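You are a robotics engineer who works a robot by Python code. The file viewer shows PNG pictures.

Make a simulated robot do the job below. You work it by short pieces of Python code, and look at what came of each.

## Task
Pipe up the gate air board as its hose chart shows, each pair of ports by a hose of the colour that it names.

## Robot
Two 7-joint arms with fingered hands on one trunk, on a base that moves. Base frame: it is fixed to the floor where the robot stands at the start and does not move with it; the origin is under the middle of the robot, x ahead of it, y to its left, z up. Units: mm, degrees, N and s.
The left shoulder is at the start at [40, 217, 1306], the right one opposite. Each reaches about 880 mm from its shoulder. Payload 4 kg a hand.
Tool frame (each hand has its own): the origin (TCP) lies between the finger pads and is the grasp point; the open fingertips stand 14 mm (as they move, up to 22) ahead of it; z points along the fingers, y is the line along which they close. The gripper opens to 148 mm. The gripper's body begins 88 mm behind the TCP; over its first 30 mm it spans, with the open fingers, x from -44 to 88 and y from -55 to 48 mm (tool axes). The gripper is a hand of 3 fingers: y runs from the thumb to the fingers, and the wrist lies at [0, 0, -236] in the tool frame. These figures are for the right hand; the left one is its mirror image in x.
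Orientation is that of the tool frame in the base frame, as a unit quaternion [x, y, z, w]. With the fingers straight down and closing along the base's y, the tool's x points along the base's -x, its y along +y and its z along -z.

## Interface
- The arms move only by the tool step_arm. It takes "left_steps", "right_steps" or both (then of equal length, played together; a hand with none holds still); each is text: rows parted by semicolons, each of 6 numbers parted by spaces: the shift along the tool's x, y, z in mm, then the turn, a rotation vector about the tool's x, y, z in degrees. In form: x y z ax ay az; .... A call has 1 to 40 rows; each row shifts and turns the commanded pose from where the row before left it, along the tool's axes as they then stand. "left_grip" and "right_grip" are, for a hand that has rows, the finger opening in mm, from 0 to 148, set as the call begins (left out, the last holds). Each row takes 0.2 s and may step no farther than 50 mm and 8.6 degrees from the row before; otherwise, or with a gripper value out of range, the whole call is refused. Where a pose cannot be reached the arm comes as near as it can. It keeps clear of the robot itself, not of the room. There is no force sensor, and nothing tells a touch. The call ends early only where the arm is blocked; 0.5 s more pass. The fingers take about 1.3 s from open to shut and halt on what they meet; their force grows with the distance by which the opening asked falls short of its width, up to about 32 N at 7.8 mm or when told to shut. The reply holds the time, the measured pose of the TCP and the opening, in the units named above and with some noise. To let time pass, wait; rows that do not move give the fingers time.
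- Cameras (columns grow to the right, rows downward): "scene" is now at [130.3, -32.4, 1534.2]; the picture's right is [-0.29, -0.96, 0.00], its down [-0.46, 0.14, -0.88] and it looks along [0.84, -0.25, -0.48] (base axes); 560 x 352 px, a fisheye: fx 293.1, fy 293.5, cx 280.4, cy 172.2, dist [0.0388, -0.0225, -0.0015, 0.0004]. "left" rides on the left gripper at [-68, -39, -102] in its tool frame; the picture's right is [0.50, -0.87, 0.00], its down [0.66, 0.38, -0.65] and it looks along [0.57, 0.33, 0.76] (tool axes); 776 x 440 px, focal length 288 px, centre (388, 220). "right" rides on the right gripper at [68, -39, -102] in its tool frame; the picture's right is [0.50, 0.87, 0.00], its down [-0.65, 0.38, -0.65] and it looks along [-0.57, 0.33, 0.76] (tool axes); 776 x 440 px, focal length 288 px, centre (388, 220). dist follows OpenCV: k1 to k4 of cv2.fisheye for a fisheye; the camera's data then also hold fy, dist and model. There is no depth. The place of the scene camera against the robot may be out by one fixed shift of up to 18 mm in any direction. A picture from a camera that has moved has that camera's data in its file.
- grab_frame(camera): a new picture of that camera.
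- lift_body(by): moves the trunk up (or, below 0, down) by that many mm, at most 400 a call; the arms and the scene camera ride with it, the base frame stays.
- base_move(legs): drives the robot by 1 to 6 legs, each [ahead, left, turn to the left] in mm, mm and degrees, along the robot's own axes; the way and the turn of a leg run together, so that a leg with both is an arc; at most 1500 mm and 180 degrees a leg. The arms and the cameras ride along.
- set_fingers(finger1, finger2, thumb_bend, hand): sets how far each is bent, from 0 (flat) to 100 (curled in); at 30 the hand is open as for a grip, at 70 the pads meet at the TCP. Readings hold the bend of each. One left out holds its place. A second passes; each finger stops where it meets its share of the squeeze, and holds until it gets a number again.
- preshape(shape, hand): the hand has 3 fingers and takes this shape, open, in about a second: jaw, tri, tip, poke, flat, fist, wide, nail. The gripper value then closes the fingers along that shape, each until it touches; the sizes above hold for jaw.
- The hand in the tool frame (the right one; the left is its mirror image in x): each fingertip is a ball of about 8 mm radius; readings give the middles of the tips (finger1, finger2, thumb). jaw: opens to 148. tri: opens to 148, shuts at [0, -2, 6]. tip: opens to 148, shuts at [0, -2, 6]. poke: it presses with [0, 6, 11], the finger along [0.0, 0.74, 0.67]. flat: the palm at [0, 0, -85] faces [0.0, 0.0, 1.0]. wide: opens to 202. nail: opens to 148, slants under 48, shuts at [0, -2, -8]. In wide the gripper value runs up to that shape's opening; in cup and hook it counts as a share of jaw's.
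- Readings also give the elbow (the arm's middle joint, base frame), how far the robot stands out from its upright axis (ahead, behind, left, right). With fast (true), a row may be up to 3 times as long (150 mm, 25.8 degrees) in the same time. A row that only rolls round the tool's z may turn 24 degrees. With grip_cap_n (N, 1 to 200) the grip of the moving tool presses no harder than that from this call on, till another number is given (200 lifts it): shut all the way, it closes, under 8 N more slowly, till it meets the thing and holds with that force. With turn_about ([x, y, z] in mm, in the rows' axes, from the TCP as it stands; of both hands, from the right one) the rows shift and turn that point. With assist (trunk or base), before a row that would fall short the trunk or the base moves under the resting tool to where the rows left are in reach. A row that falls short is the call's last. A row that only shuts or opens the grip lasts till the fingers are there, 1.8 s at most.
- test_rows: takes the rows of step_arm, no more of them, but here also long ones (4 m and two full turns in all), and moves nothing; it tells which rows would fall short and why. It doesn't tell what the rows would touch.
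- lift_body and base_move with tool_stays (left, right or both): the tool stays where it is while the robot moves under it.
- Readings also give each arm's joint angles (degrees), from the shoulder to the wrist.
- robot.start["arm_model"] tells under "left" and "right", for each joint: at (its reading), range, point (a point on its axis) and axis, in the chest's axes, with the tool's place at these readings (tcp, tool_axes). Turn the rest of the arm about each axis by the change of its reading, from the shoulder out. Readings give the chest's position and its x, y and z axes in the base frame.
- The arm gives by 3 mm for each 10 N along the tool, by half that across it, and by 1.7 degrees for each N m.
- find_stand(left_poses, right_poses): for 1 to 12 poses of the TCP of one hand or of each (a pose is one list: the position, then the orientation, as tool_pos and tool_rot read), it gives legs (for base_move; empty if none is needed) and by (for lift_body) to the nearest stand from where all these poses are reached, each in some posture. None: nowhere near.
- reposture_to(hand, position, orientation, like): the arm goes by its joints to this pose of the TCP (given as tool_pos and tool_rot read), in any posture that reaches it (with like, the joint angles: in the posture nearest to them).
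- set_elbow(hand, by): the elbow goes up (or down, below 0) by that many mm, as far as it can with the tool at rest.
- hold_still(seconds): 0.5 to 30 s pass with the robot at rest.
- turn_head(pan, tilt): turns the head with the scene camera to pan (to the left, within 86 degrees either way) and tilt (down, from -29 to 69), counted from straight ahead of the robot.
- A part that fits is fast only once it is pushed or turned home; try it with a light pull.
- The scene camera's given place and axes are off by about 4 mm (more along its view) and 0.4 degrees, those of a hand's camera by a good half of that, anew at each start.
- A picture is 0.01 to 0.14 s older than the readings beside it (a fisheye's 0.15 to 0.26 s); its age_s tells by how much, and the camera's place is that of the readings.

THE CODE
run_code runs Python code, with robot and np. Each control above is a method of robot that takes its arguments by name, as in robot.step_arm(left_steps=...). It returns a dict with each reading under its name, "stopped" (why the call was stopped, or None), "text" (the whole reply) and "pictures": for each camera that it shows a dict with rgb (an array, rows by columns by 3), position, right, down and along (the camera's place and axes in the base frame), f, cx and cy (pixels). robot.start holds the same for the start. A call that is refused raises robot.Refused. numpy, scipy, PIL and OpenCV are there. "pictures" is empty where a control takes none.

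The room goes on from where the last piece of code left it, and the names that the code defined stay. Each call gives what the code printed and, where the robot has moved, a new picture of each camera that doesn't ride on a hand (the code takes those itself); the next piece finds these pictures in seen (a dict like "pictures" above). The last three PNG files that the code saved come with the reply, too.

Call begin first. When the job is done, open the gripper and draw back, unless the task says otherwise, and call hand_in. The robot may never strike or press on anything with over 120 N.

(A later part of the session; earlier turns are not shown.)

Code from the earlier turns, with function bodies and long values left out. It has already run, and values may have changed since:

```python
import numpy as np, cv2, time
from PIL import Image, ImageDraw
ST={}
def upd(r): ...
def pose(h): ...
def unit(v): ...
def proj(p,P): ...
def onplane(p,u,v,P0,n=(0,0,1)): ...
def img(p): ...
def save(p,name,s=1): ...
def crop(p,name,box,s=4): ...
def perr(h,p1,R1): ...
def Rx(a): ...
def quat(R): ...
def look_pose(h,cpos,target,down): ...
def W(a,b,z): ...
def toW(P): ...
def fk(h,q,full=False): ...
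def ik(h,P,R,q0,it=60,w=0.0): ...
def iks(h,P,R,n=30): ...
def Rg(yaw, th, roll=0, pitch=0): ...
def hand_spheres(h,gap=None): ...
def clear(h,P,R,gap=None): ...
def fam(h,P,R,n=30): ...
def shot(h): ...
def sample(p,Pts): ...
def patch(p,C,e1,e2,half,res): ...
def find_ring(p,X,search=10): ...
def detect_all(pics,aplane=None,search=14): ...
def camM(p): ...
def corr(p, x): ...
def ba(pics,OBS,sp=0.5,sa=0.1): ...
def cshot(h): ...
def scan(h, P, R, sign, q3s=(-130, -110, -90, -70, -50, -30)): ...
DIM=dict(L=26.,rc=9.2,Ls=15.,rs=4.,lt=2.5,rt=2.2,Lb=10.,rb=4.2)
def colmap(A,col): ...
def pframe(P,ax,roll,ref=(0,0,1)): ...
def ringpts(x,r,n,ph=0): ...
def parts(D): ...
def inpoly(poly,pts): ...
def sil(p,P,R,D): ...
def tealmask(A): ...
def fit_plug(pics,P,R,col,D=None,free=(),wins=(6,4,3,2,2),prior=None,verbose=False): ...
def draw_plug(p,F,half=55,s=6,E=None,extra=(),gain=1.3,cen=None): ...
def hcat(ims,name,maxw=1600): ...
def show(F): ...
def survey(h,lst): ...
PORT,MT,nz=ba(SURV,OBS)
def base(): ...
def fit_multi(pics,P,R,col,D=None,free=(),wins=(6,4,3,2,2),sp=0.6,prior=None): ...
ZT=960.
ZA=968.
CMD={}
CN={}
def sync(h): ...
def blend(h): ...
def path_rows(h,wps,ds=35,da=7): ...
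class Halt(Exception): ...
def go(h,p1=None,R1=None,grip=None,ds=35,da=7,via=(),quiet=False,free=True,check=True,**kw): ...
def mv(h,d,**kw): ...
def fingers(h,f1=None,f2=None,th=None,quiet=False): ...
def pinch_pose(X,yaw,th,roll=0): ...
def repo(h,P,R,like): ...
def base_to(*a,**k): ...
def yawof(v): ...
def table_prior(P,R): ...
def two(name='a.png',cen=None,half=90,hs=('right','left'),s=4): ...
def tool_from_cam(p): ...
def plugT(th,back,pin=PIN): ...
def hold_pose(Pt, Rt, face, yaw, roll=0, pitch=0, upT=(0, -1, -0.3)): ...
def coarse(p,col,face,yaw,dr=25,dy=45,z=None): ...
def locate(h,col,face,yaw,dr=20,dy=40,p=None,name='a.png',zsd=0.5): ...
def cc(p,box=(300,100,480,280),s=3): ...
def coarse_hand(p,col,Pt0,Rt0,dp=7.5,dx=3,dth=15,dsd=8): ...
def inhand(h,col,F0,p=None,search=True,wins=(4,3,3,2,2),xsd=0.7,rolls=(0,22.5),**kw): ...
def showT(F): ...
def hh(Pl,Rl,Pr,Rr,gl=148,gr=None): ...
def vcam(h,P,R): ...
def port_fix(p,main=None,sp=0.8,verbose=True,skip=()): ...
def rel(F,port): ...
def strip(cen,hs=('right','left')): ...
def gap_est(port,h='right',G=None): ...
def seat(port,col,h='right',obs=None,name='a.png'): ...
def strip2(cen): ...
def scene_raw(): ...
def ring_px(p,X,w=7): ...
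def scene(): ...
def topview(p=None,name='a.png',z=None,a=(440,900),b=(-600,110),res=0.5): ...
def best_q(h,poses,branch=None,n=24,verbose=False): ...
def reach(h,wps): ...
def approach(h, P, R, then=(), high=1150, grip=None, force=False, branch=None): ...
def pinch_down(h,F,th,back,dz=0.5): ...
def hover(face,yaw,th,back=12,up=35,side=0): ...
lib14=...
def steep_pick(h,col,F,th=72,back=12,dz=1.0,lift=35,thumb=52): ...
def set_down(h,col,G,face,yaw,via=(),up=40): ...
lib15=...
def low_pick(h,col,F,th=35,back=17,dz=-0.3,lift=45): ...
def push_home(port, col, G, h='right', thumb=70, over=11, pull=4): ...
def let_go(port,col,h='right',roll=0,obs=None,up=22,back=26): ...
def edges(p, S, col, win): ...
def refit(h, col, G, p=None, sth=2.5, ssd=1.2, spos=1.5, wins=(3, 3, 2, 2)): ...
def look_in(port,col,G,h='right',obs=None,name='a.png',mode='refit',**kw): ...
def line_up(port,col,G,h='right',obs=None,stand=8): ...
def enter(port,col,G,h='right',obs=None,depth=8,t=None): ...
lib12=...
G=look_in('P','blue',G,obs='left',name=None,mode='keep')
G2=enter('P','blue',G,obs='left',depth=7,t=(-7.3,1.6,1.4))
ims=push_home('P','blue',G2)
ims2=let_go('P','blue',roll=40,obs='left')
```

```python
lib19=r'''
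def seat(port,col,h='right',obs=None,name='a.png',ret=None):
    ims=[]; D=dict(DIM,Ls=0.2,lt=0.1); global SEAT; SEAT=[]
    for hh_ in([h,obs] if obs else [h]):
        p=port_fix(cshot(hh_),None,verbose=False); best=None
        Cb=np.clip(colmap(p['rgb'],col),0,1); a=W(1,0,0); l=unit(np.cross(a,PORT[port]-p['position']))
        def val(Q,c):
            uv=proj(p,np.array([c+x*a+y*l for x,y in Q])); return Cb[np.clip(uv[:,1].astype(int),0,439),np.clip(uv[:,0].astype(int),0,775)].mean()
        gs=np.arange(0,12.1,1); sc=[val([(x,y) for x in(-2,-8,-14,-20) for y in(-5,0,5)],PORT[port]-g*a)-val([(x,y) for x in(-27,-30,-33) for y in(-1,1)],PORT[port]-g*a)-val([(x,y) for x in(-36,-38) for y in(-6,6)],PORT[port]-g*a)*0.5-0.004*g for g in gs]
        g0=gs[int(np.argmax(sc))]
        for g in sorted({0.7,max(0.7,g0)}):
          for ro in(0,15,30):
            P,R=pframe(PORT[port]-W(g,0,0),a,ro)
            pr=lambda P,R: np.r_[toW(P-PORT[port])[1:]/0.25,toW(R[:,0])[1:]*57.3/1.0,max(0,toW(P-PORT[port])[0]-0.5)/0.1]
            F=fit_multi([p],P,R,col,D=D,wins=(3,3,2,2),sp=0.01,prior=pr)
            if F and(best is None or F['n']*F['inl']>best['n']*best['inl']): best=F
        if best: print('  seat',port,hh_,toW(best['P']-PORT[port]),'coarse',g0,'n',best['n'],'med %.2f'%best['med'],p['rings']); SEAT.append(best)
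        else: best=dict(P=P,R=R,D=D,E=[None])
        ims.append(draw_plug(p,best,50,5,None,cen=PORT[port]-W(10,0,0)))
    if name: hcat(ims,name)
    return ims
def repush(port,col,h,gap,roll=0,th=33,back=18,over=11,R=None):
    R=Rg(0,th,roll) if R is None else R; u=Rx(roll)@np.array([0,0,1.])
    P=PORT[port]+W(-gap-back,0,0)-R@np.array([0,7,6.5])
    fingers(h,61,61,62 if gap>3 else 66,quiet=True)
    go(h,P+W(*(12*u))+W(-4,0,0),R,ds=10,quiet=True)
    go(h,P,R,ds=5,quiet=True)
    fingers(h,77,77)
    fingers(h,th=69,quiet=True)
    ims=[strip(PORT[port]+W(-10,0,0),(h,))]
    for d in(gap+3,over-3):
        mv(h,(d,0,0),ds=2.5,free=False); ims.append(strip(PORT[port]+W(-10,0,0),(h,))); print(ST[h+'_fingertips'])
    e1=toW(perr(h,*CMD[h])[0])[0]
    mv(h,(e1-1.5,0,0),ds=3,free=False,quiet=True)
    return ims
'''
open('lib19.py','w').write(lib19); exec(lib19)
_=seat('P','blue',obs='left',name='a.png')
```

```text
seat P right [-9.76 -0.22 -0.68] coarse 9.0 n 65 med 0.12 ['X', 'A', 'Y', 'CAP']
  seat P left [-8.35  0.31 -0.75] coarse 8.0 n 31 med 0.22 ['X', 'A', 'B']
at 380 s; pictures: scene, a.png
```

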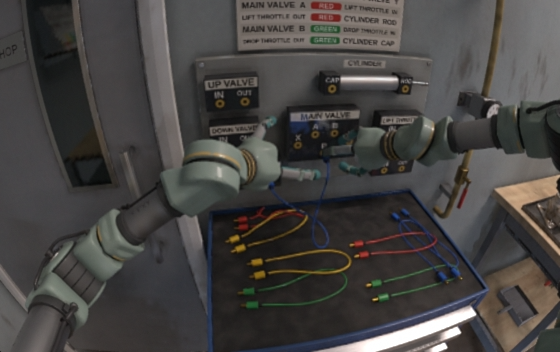

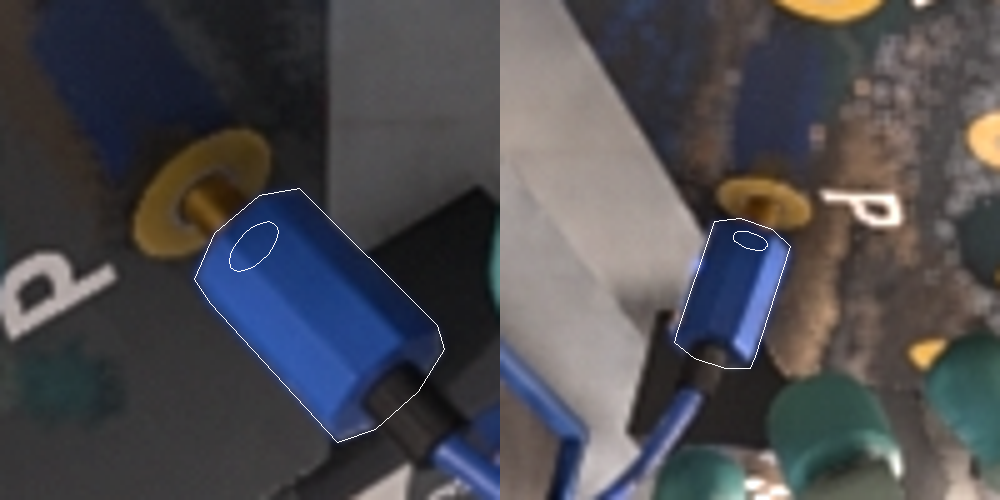

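```python
ims=repush('P','blue','right',9.0,roll=30,th=33,back=18)
_=hcat(ims,'b.png')
ims2=let_go('P','blue',roll=30,obs='left'); _=hcat(ims2,'a.png')
```

```text
right bend [68.0, 69.0, 62.0] tips [[13.0, 3.9, 3.3], [-13.2, 3.1, 4.3], [-0.5, -22.8, 5.7]]
right at [ 826.61 -233.04 1186.  ] err [-5.43 -1.6   1.44] [ 0.12 -0.11  0.35] q [ 116.   38. -137.   90.   33.  -19.  -46.] elb [ 410. -425. 1418.]
[[13.0, 7.4, 3.7], [-13.3, 7.1, 3.8], [0.2, -8.1, 6.0]]
right at [ 831.09 -232.69 1185.9 ] err [-8.95 -1.24  1.34] [ 0.14 -0.05  0.28] q [ 116.   37. -138.   88.   33.  -17.  -47.] elb [ 414. -422. 1420.]
[[13.1, 7.6, 3.9], [-13.1, 8.9, 4.1], [0.4, -6.9, 6.1]]
  seat P right [-0.65  0.02 -0.1 ] coarse 0.0 n 63 med 0.13 ['X', 'Y']
  seat P left [-0.69  0.07 -0.16] coarse 0.0 n 31 med 0.13 ['X', 'A']
at 397 s; pictures: scene, b.png, a.png
```

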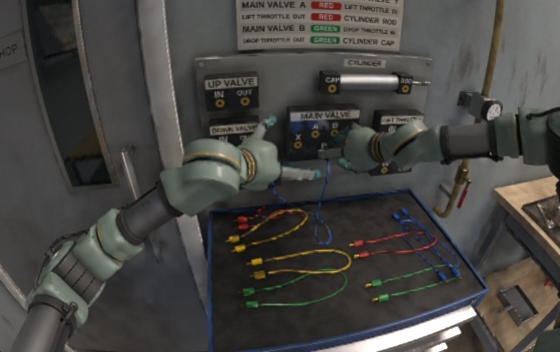

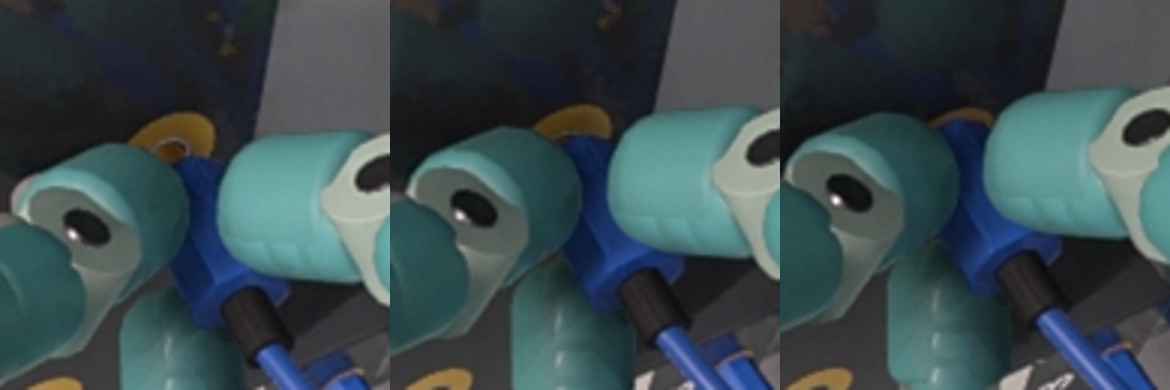

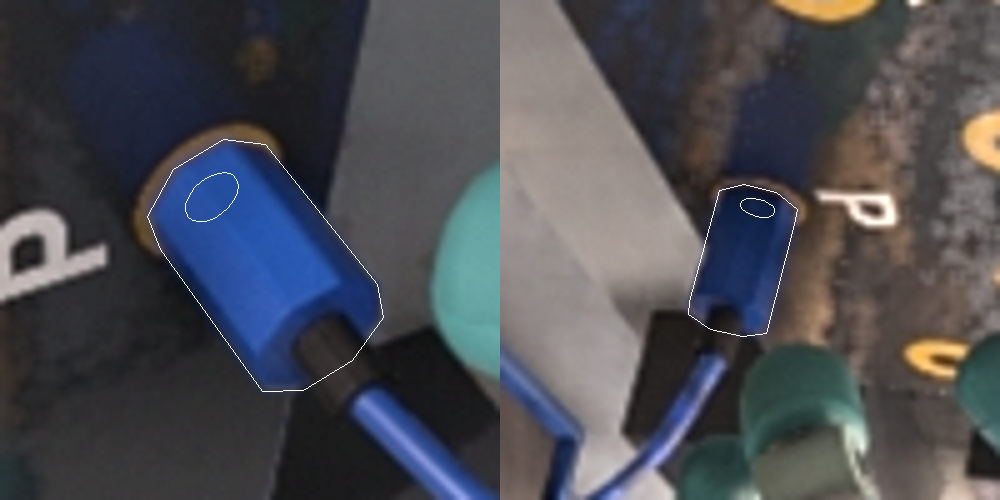

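```python
go('right',W(660,-380,1250),Rg(10,35,20),via=[(W(740,-280,1250),None)])
go('left',W(770,0,1110),Rg(0,35),via=[(W(700,20,1220),Rg(-10,30))])
C1=cshot('left'); crop(C1,'a.png',(220,20,560,280),4.5)
go('left',W(760,-10,1060),Rg(20,30,10))
C2=cshot('left'); save(C2,'b.png',2)
```

```text
right at [ 662.18 -379.94 1250.2 ] err [2.18 0.06 0.2 ] [-0.09  0.03  0.16] q [ 131.   78. -124.  110.  102.  -42. -136.] elb [ 218. -563. 1360.]
left at [ 770.39   -0.7  1108.9 ] err [ 0.39 -0.7  -1.1 ] [ 0.27 -0.02 -0.  ] q [  71.   11.  -73.   92.   51. -105.  -76.] elb [ 478.  259. 1194.]
left at [ 760.21   -9.83 1059.9 ] err [ 0.21  0.17 -0.1 ] [-0.01  0.18  0.28] q [  65.   -5.  -76.   73.   44. -126.  -59.] elb [ 462.  161. 1161.]
at 404 s; pictures: scene, a.png, b.png
```

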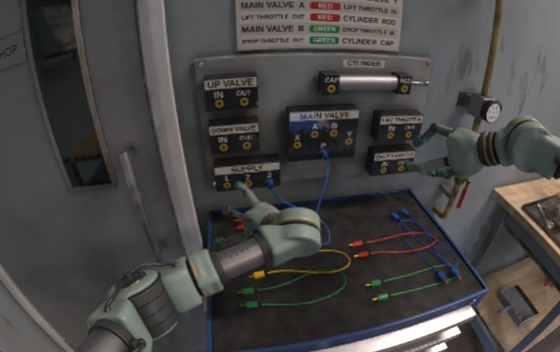

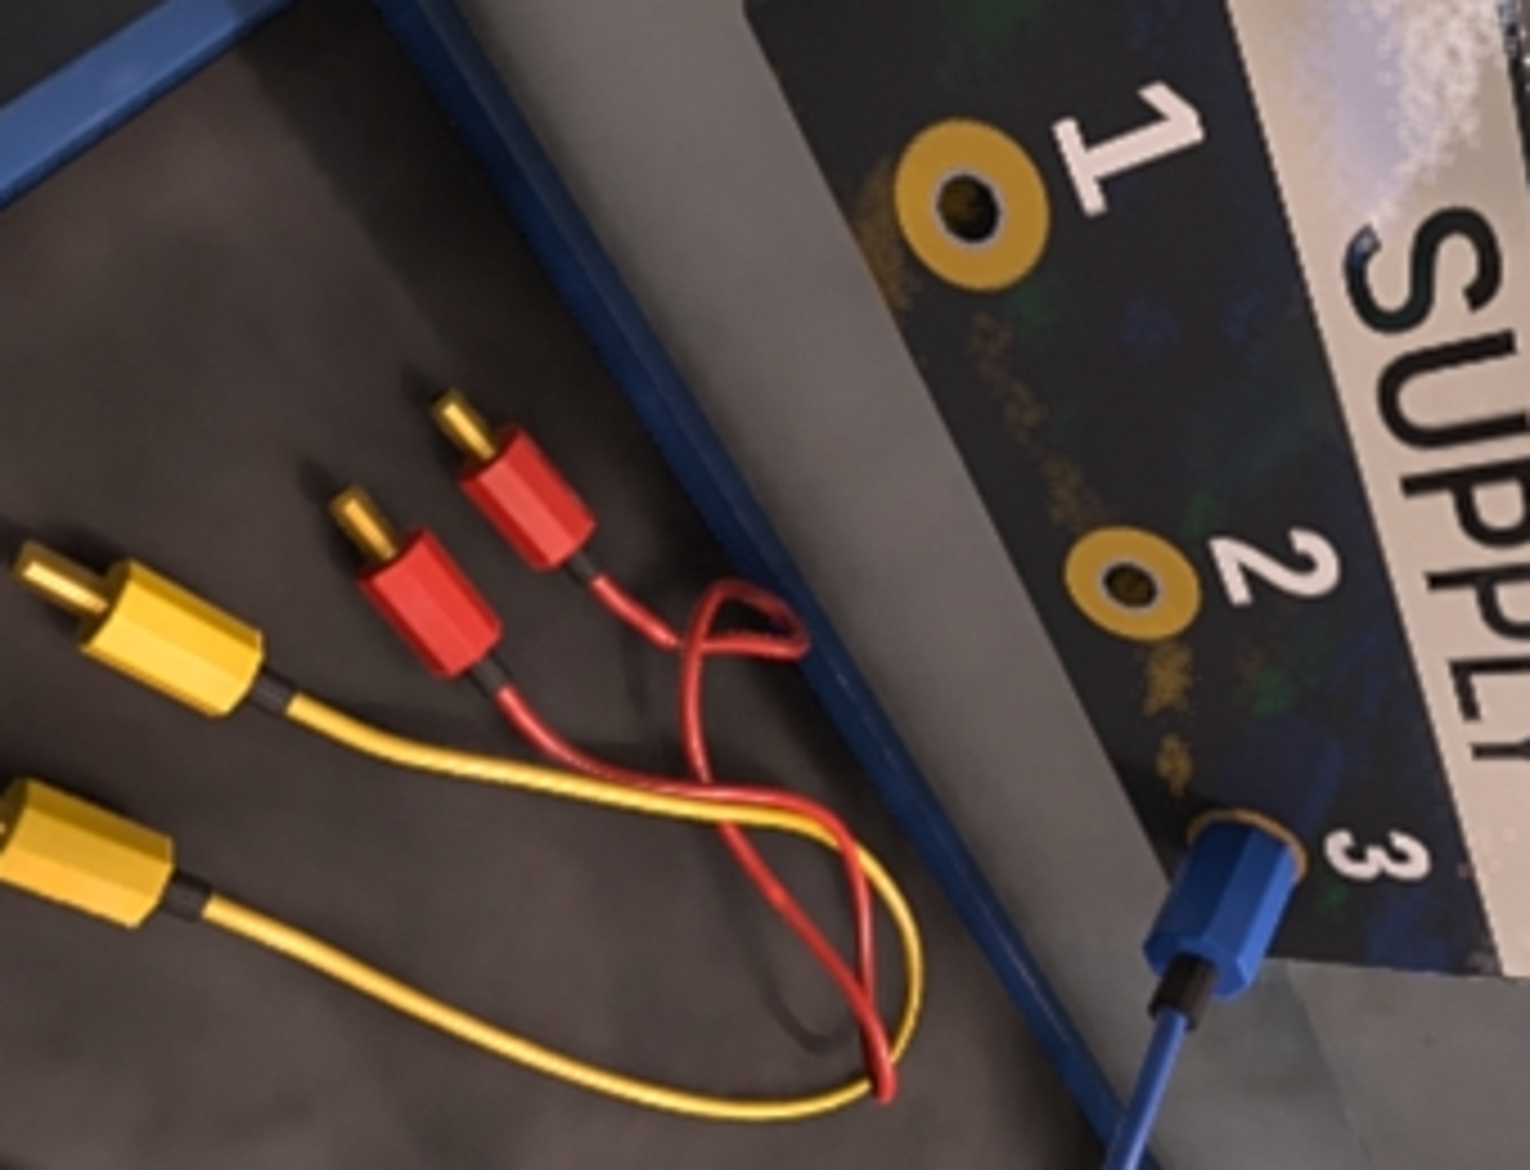

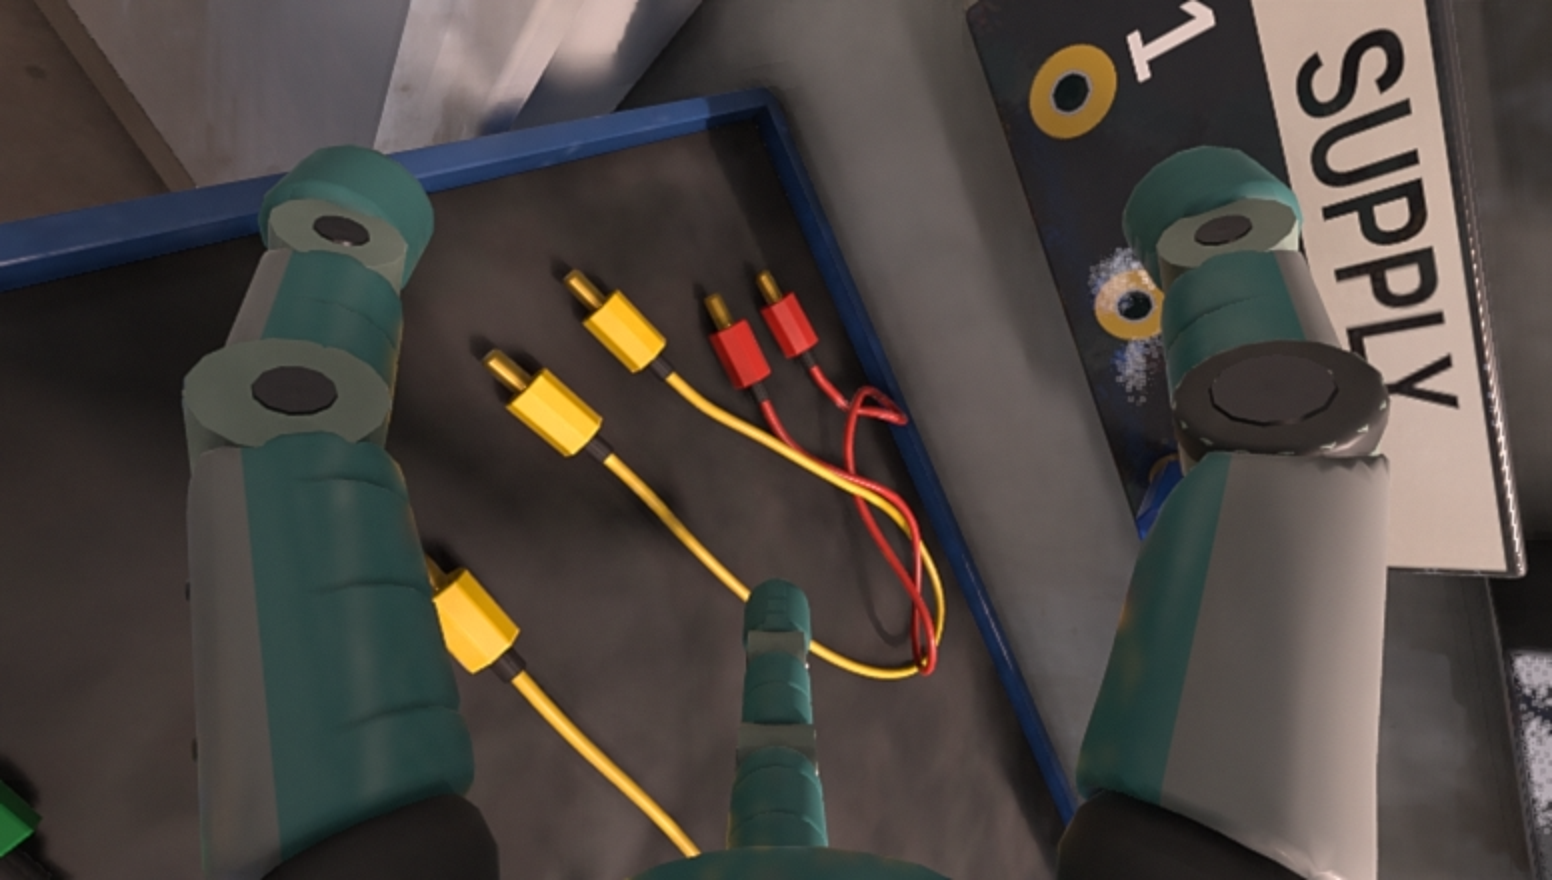

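```python
Fy1=locate('left','yellow',W(751,18,ZA),100,p=C2,name=None)
Fy2=locate('left','yellow',W(789,33,ZA),108,p=C2,name=None)
Fr1=locate('left','red',W(836,8,ZA),90,dr=12,p=C2,name=None)
Fr2=locate('left','red',W(870,8,ZA),90,dr=12,p=C2,name=None)
print('back rim foot',toW(onplane(C2,757/2,122/2,ZT)),toW(onplane(C2,880/2,400/2,ZT)))
print('block corner',toW(onplane(C2,968/2,10/2,PORT['S1'],W(1,0,0))))
go('left',W(680,100,1150),Rg(0,45))
r=upd(robot.preshape(shape='poke',hand='left')); print(ST['left_bend'],ST['left_fingertips'])
p=scene(); c=proj(p,pose('left')[0]).astype(int); crop(p,'a.png',(c[0]-70,c[1]-60,c[0]+70,c[1]+60),6)
save(cshot('left'),'b.png',1.5)
```

```text
score 1.51 face [749.7   19.8  968.04] yaw 109.5 pitch -0.1 n 82 34 med 0.07 inl 0.93 sd [0.07 0.07 0.16 1.86 0.49 0.25]
score 1.50 face [787.38  33.29 968.03] yaw 109.2 pitch -0.0 n 78 31 med 0.05 inl 0.91 sd [0.1  0.09 0.16 1.46 0.5  0.35]
score 1.20 face [834.84   5.61 968.04] yaw 90.5 pitch -0.2 n 64 26 med 0.14 inl 1.00 sd [0.15 0.12 0.17 1.21 0.5  0.5 ]
score 1.10 face [867.33   4.74 968.03] yaw 95.3 pitch -0.1 n 55 21 med 0.21 inl 0.98 sd [0.21 0.17 0.16 1.84 0.49 0.68]
back rim foot [914.5   82.22 960.  ] [915.01 -67.12 960.  ]
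block corner [ 848.55   52.13 1089.87]
left at [ 678.93  100.76 1151.  ] err [-1.07  0.76  1.  ] [ 0.3   0.08 -0.08] q [  64.   21.  -52.  117.   84. -142.  -65.] elb [ 455.  326. 1166.]
[78.0, 78.0, 90.0] [[-15.3, 8.1, -29.8], [14.4, 8.0, -31.6], [0.2, 3.2, 4.7]]
at 408 s; pictures: scene, a.png, b.png
```

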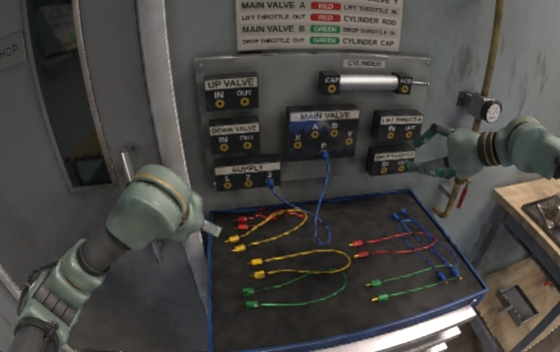

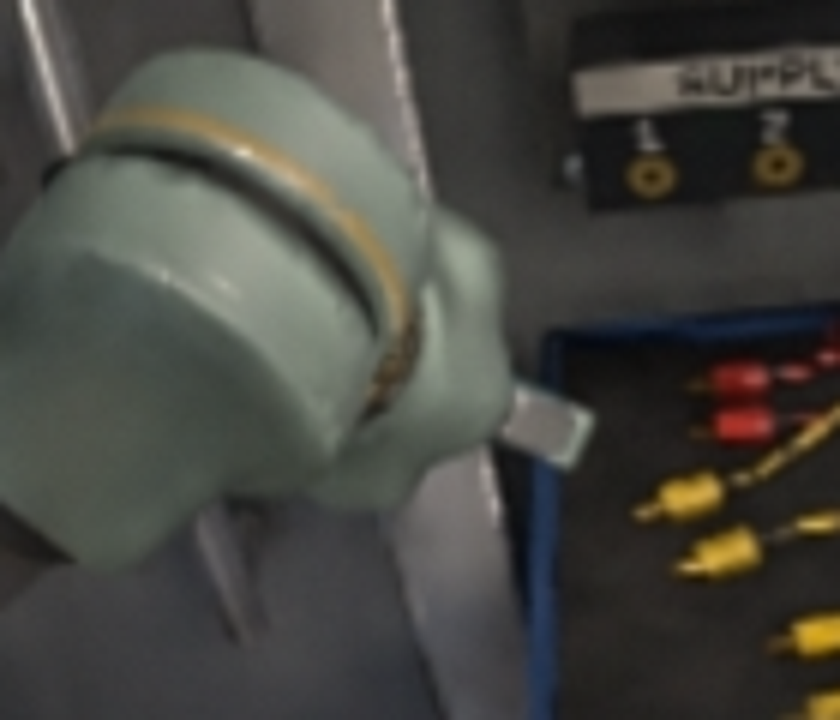

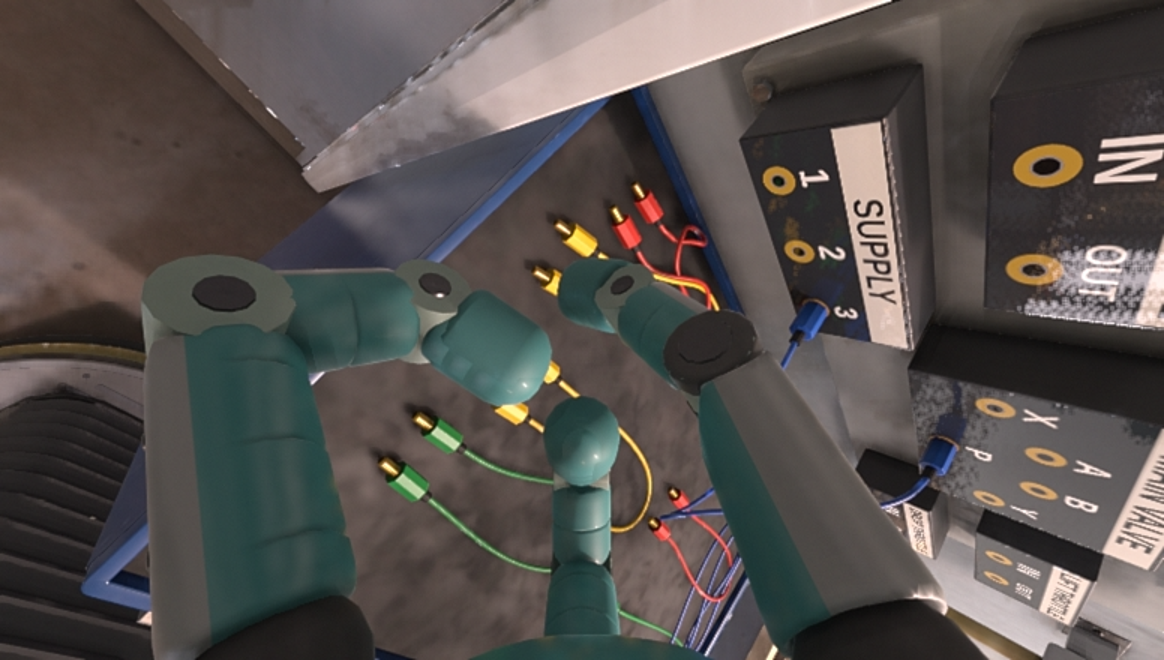

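```python
lib14=lib14.replace("fingers(h,72,72)","fingers(h,75,75)"); exec(lib14)
lib15=lib15.replace("fingers(h,72,72)","fingers(h,76,76)").replace("fingers(h,th=69)","fingers(h,th=62)").replace("dz=-0.3","dz=0.2"); exec(lib15)
upd(robot.preshape(shape='jaw',hand='left'))
go('left',W(660,300,1200),Rg(-10,35))
F=Fy1
P,R=hover(F['P'],F['yaw'],65,12,40,8)
Pg,Rg_=pinch_down('right',F,65,12)
print(clear('right',Pg,Rg_,30),clear('right',P,R,50))
best_q('right',[(Pg,Rg_)],verbose=True)
print(robot.find_stand(right_poses=[list(map(float,Pg))+quat(Rg_)])['text'])
```

```text
left at [ 659.15  300.27 1199.6 ] err [-0.85  0.27 -0.4 ] [-0.05  0.11 -0.07] q [  46.   50.  -20.  126.   81. -106. -113.] elb [ 324.  496. 1154.]
{'board': 4.2, 'table': 0.0} {'board': 11.7, 'table': 37.4}
legs: [[75.0, 0.0, 0.0], [0.0, 0.0, 30.0]]
by: 0.0
at 411 s; pictures: scene
```

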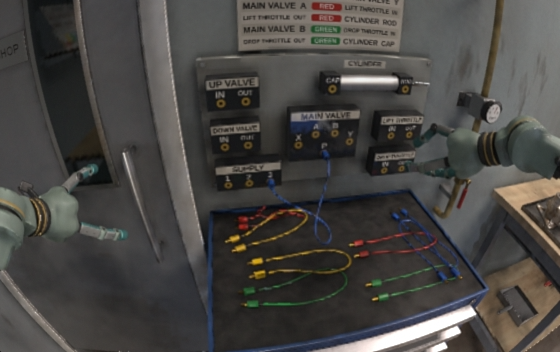

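```python
go('right',W(560,-400,1250),Rg(10,45,20))
base_to(95,0,40)
def head_to(b=-230,tilt=32):
    a0,b0,h0=base(); upd(robot.turn_head(pan=float(np.degrees(np.arctan2(b-b0,850-a0))-h0+5),tilt=tilt))
head_to()
print(toW(pose('right')[0]),toW(pose('left')[0]),toW(ST['left_elbow']))
F=Fy1
P,R=hover(F['P'],F['yaw'],65,12,40,0)
approach('right',P,R,then=[(Pg,Rg_),(Pg+W(-200,0,300),Rg_)],grip=50,force=True)
F=locate('right','yellow',F['P'],F['yaw'],dr=8,dy=12)
```

```text
right at [ 560.81 -397.92 1250.6 ] err [0.81 2.08 0.6 ] [0.21 0.05 0.02] q [ 138.   90. -117.  116.  120.  -71. -134.] elb [ 156. -579. 1315.]
base [98.83 -2.55 40.78] None
[ 718.2    -0.66 1249.9 ] [ 336.02  590.91 1201.6 ] [ -44.49  519.45 1154.4 ]
  repost: right hand would fall short: row 7 (row 7: joint 6, 7 at its end (1 is at the shoulder); short by 28.0 mm and 0.0 degrees; another posture o
    45 [111.  77. -94. 115. -96.  97. -59.]
    38 [  79.   74.  -55.  115. -107.  111.  -61.]
    24 [  64.   70.  -34.  115. -116.  123.  -65.]
    2 [  53.   59.  -14.  115. -139.  148.  -80.]
right at [ 660.01   -2.28 1249.6 ] err [ 0.01 -1.28 -0.8 ] [0.05 0.09 0.05] q [ 138.   94. -112.  129.  118.  -76. -122.] elb [ 513. -414. 1297.]
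Traceback (most recent call last):
  File "code72", line 10, in <module>
    approach('right',P,R,then=[(Pg,Rg_),(Pg+W(-200,0,300),Rg_)],grip=50,force=True)
    ~~~~~~~~^^^^^^^^^^^^^^^^^^^^^^^^^^^^^^^^^^^^^^^^^^^^^^^^^^^^^^^^^^^^^^^^^^^^^^^
  File "code16", line 3, in repo
    r=upd(robot.reposture_to(hand=h,position=[float(x) for x in P],orientation=quat(R),like=[float(x) for x in like]))
          ~~~~~~~~~~~~~~~~~~^^^^^^^^^^^^^^^^^^^^^^^^^^^^^^^^^^^^^^^^^^^^^^^^^^^^^^^^^^^^^^^^^^^^^^^^^^^^^^^^^^^^^^^^^
Refused: it found no way there; nothing moved
at 418 s; pictures: scene
```

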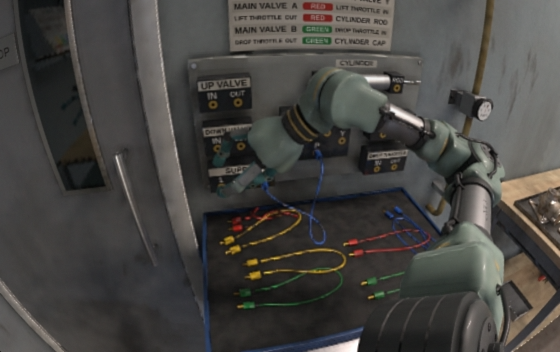

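```python
lib20=r'''
def jpath(q0,q1):
    q0=np.array(q0,float); q1=np.array(q1,float)
    if q0[5]*q1[5]>0 and abs(q0[4]-q1[4])<90:
        n=int(np.ceil(np.abs(q1-q0).max()/60)); return [q0+(q1-q0)*(i+1)/n for i in range(n)]
    m=(q0+q1)/2; a=m.copy(); a[4]=q0[4]; a[6]=q0[6]; a[5]=8*np.sign(q0[5]); b=m.copy(); b[4]=q1[4]; b[6]=q1[6]; b[5]=8*np.sign(q1[5])
    out=[]
    for s,e,mx in((q0,a,70),(a,b,400),(b,q1,70)):
        n=max(1,int(np.ceil(np.abs(e-s).max()/mx))); out+=[s+(e-s)*(i+1)/n for i in range(n)]
    return out
def jclear(h,q0,path):
    worst=dict(board=999,table=999); q=np.array(q0,float)
    for q1 in path:
        for t in np.linspace(0,1,6):
            c=clear(h,*fk(h,q+(q1-q)*t),60)
            for k in worst: worst[k]=min(worst[k],c[k])
        q=q1
    return worst
def repo_j(h,q1,minb=70,mint=60):
    q0=ST[h+'_joint angles']; path=jpath(q0,q1); c=jclear(h,q0,path); print('  joint path',len(path),c)
    if c['board']<minb or c['table']<mint: raise Halt('joint path too close')
    for q in path:
        P,R=fk(h,q); r=upd(robot.reposture_to(hand=h,position=[float(x) for x in P],orientation=quat(R),like=[float(x) for x in q]))
        if r['stopped']: sync(h); raise Halt(r['stopped'])
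    CMD[h]=(P,R); CN[h]=3; blend(h); print('  now',ST[h+'_joint angles'])
def approach(h,P,R,then=(),high=1150,grip=None,force=False,branch=None,amid=None):
    p0=toW(CMD[h][0]); w=toW(P); z=max(min(p0[2],high+60),w[2]+60)
    wps=[(W(min(w[0],700),w[1],z),R),(P,R)]
    t=reach(h,wps+list(then))
    if t.startswith('every') and not force:
        return go(h,P,R,via=wps[:1],grip=grip)
    print('  repost:',t[:140])
    if p0[0]>680 or p0[2]<1150: go(h,W(min(p0[0],660),p0[1],max(p0[2],1200)),None)
    for am in([amid] if amid else [np.clip(w[0],540,620),540,480]):
        Pm=W(am,w[1],1200)
        q=best_q(h,[(Pm,R),(P,R)]+list(then),branch,verbose=True)
        if q is None: continue
        c=jclear(h,ST[h+'_joint angles'],jpath(ST[h+'_joint angles'],q))
        if c['board']>=70 and c['table']>=60: break
        print('  too close',c)
    else: raise Halt('no posture')
    repo_j(h,q)
    return go(h,P,R,grip=grip)
'''
open('lib20.py','w').write(lib20); exec(lib20)
approach('right',P,R,then=[(Pg,Rg_),(Pg+W(-200,0,300),Rg_)],grip=50,force=True)
F=locate('right','yellow',F['P'],F['yaw'],dr=8,dy=12)
```

```text
repost: right hand would fall short: row 7 (row 7: joint 6, 7 at its end (1 is at the shoulder); short by 28.0 mm and 0.0 degrees; another posture o
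    45 [111.  77. -94. 115. -96.  97. -59.]
    38 [  79.   74.  -55.  115. -107.  111.  -62.]
    24 [  64.   70.  -35.  115. -116.  123.  -65.]
    2 [  53.   59.  -14.  115. -139.  148.  -80.]
  joint path 4 {'board': 95.2, 'table': 218.0}
  now [114.7, 77.3, -97.0, 115.9, -95.1, 96.9, -58.3]
right at [ 749.21   14.78 1019.4 ] err [-1.86 -1.15  1.1 ] [0.09 0.07 0.04] q [  89.   69. -102.   86.  -88.   75.  -81.] elb [ 606. -293. 1293.]
score 1.55 face [749.41  18.7  968.  ] yaw 109.7 pitch -0.1 n 70 35 med 0.07 inl 1.00 sd [0.08 0.06 0.16 1.87 0.46 0.28]
at 434 s; pictures: scene, a.png
```

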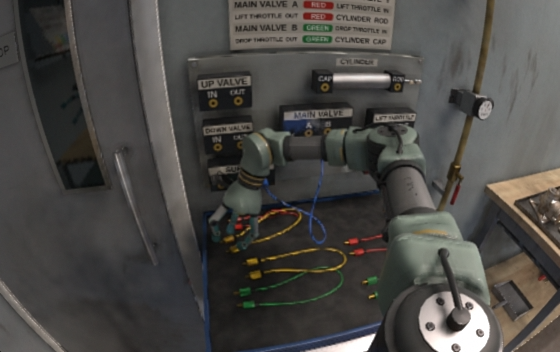

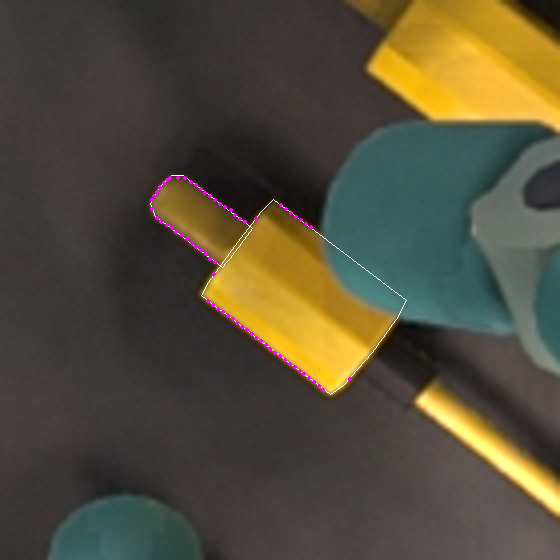

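```python
F2=dict(F); F2['yaw']=103
print(clear('right',*pinch_down('right',F2,72,12),30))
G=steep_pick('right','yellow',F2,72,12)
go('right',W(600,10,1080),Rg(100,70),ds=20)
topview(name='a.png');
```

```text
{'board': 8.2, 'table': 0.0}
right at [752.   15.4 979.6] err [ 0.59 -0.86  1.34] [-0.08 -0.02 -0.06] q [  87.   67. -104.   88.  -96.   71.  -66.] elb [ 612. -275. 1285.]
right bend [70.0, 65.0, 52.0] tips [[10.2, 2.3, 4.9], [-16.8, 6.6, 7.1], [-0.1, -41.3, 6.2]]
   in tool: face [-4.68 -4.31  9.59] tip [ -6.44 -18.02  11.85] theta 80.6 side -7.2 pinch [-9.33 -0.61  2.04] n 79 42 med 0.11 sd [0.19 0.08 0.31 2.28 0.61 0.59]
right at [ 600.2     9.76 1080.6 ] err [ 0.2  -0.24  0.6 ] [-0.15 -0.11  0.26] q [  98.   80.  -98.  128. -109.   82.  -36.] elb [ 572. -346. 1310.]
at 443 s; pictures: scene, b.png, a.png
```

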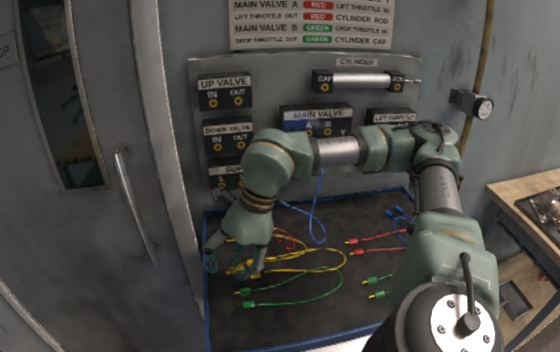

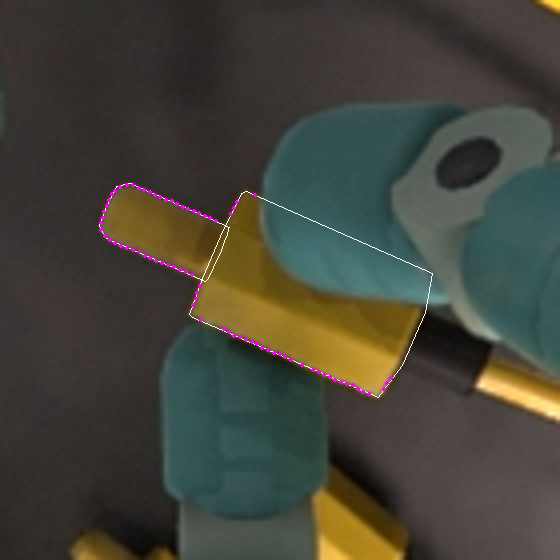

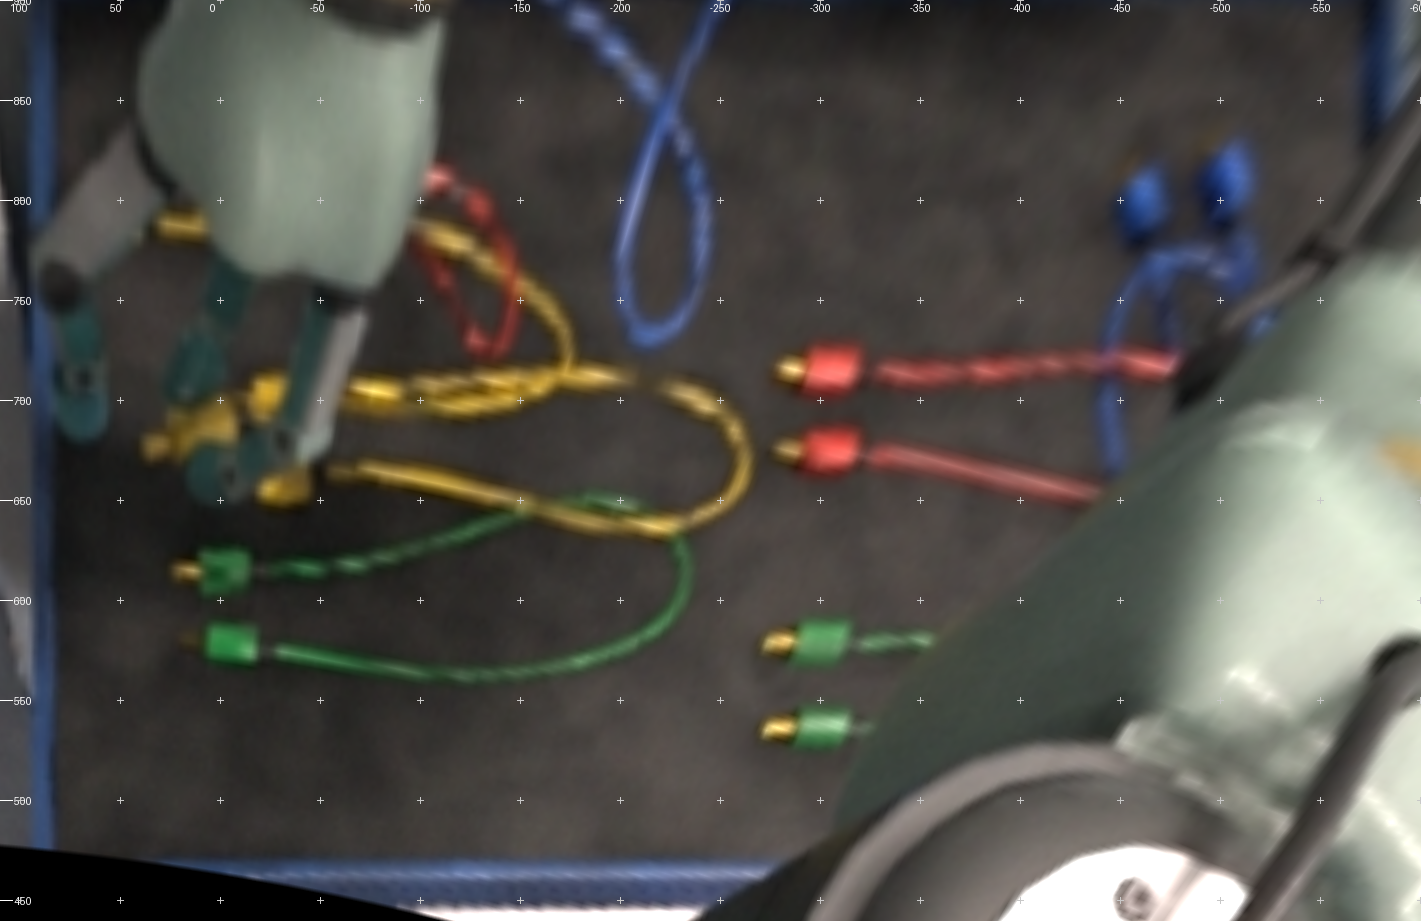

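```python
def scrop(name='a.png',cen=None,half=(130,100),s=5):
    p=scene(); c=proj(p,W(760,-120,1080) if cen is None else cen).astype(int)
    img(p).crop((c[0]-half[0],c[1]-half[1],c[0]+half[0],c[1]+half[1])).point(lambda v:min(255,int(v*1.3))).resize((2*half[0]*s,2*half[1]*s),Image.BICUBIC).save(name)
go('right',W(590,0,1260),Rg(100,65),ds=20)
scrop()
save(cshot('right'),'b.png',1.5)
```

```text
right at [ 590.58    0.4  1259.8 ] err [ 0.58  0.4  -0.2 ] [-0.04  0.12  0.03] q [117.  78. -85. 121. -97. 108. -45.] elb [ 568. -350. 1352.]
at 447 s; pictures: scene, a.png, b.png
```

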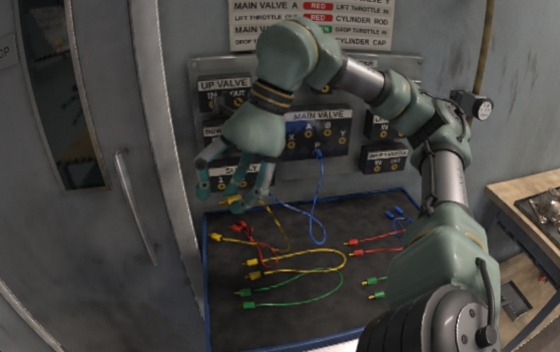

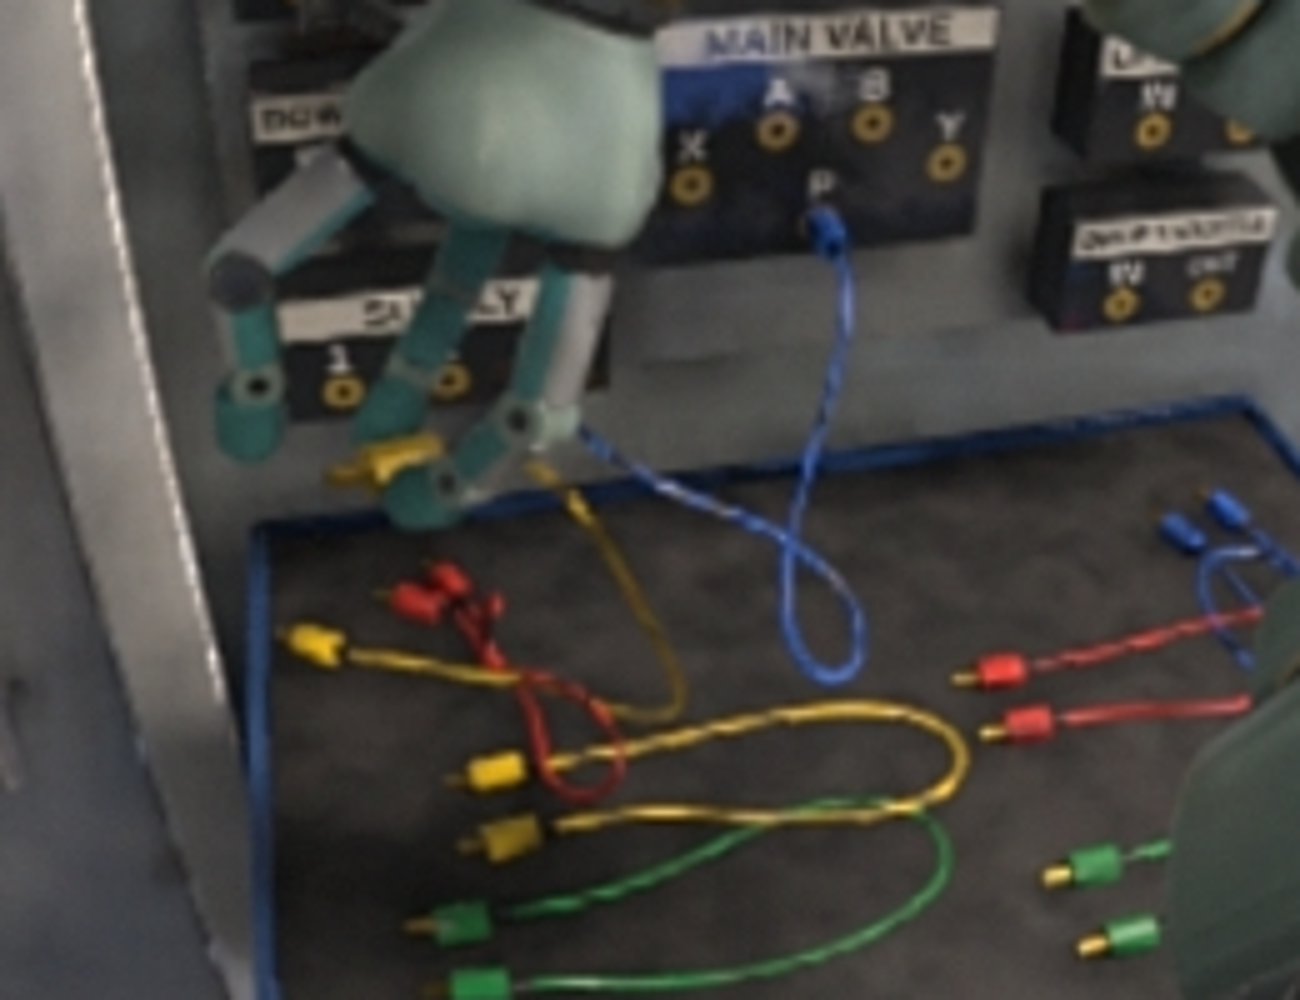

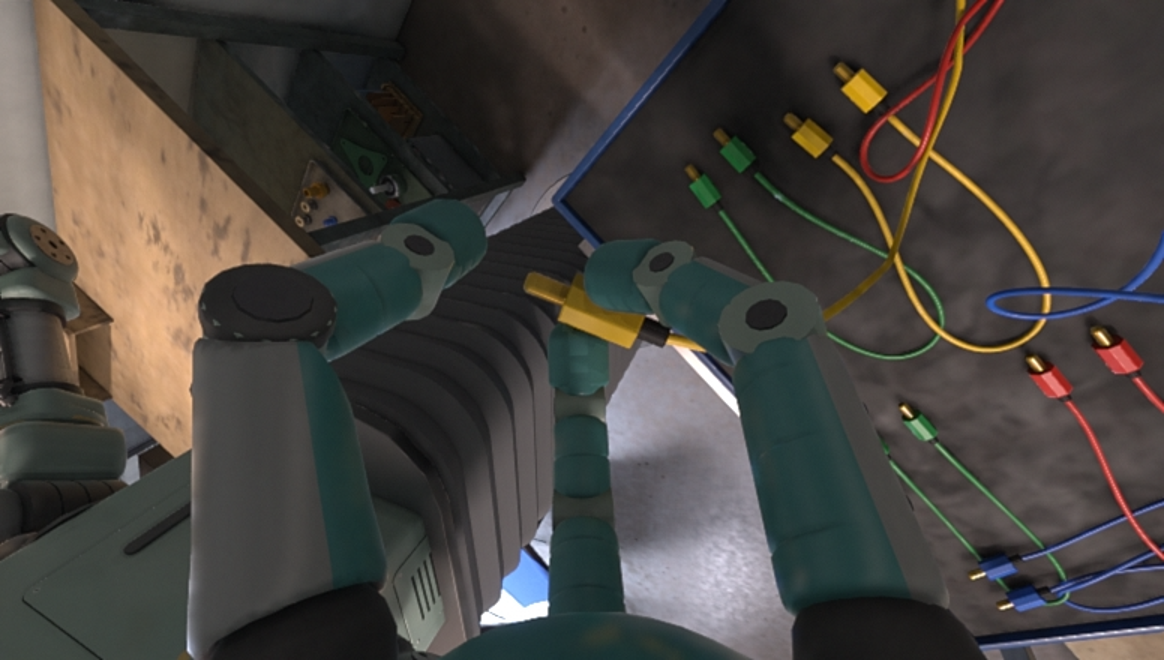

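```python
go('right',W(560,-130,1300),Rg(90,60),ds=15)
scrop('a.png')
go('right',W(560,-260,1250),Rg(80,60),ds=15)
scrop('b.png')
```

```text
right at [ 559.28 -130.75 1300.2 ] err [-0.72 -0.75  0.2 ] [-0.28  0.01  0.16] q [ 125.   97.  -72.  123. -101.  132.  -56.] elb [ 497. -429. 1302.]
right at [ 559.31 -258.08 1249.5 ] err [-0.69  1.92 -0.5 ] [0.07 0.25 0.24] q [ 115.  119.  -67.  119. -113.  140.  -81.] elb [ 379. -487. 1256.]
at 454 s; pictures: scene, a.png, b.png
```

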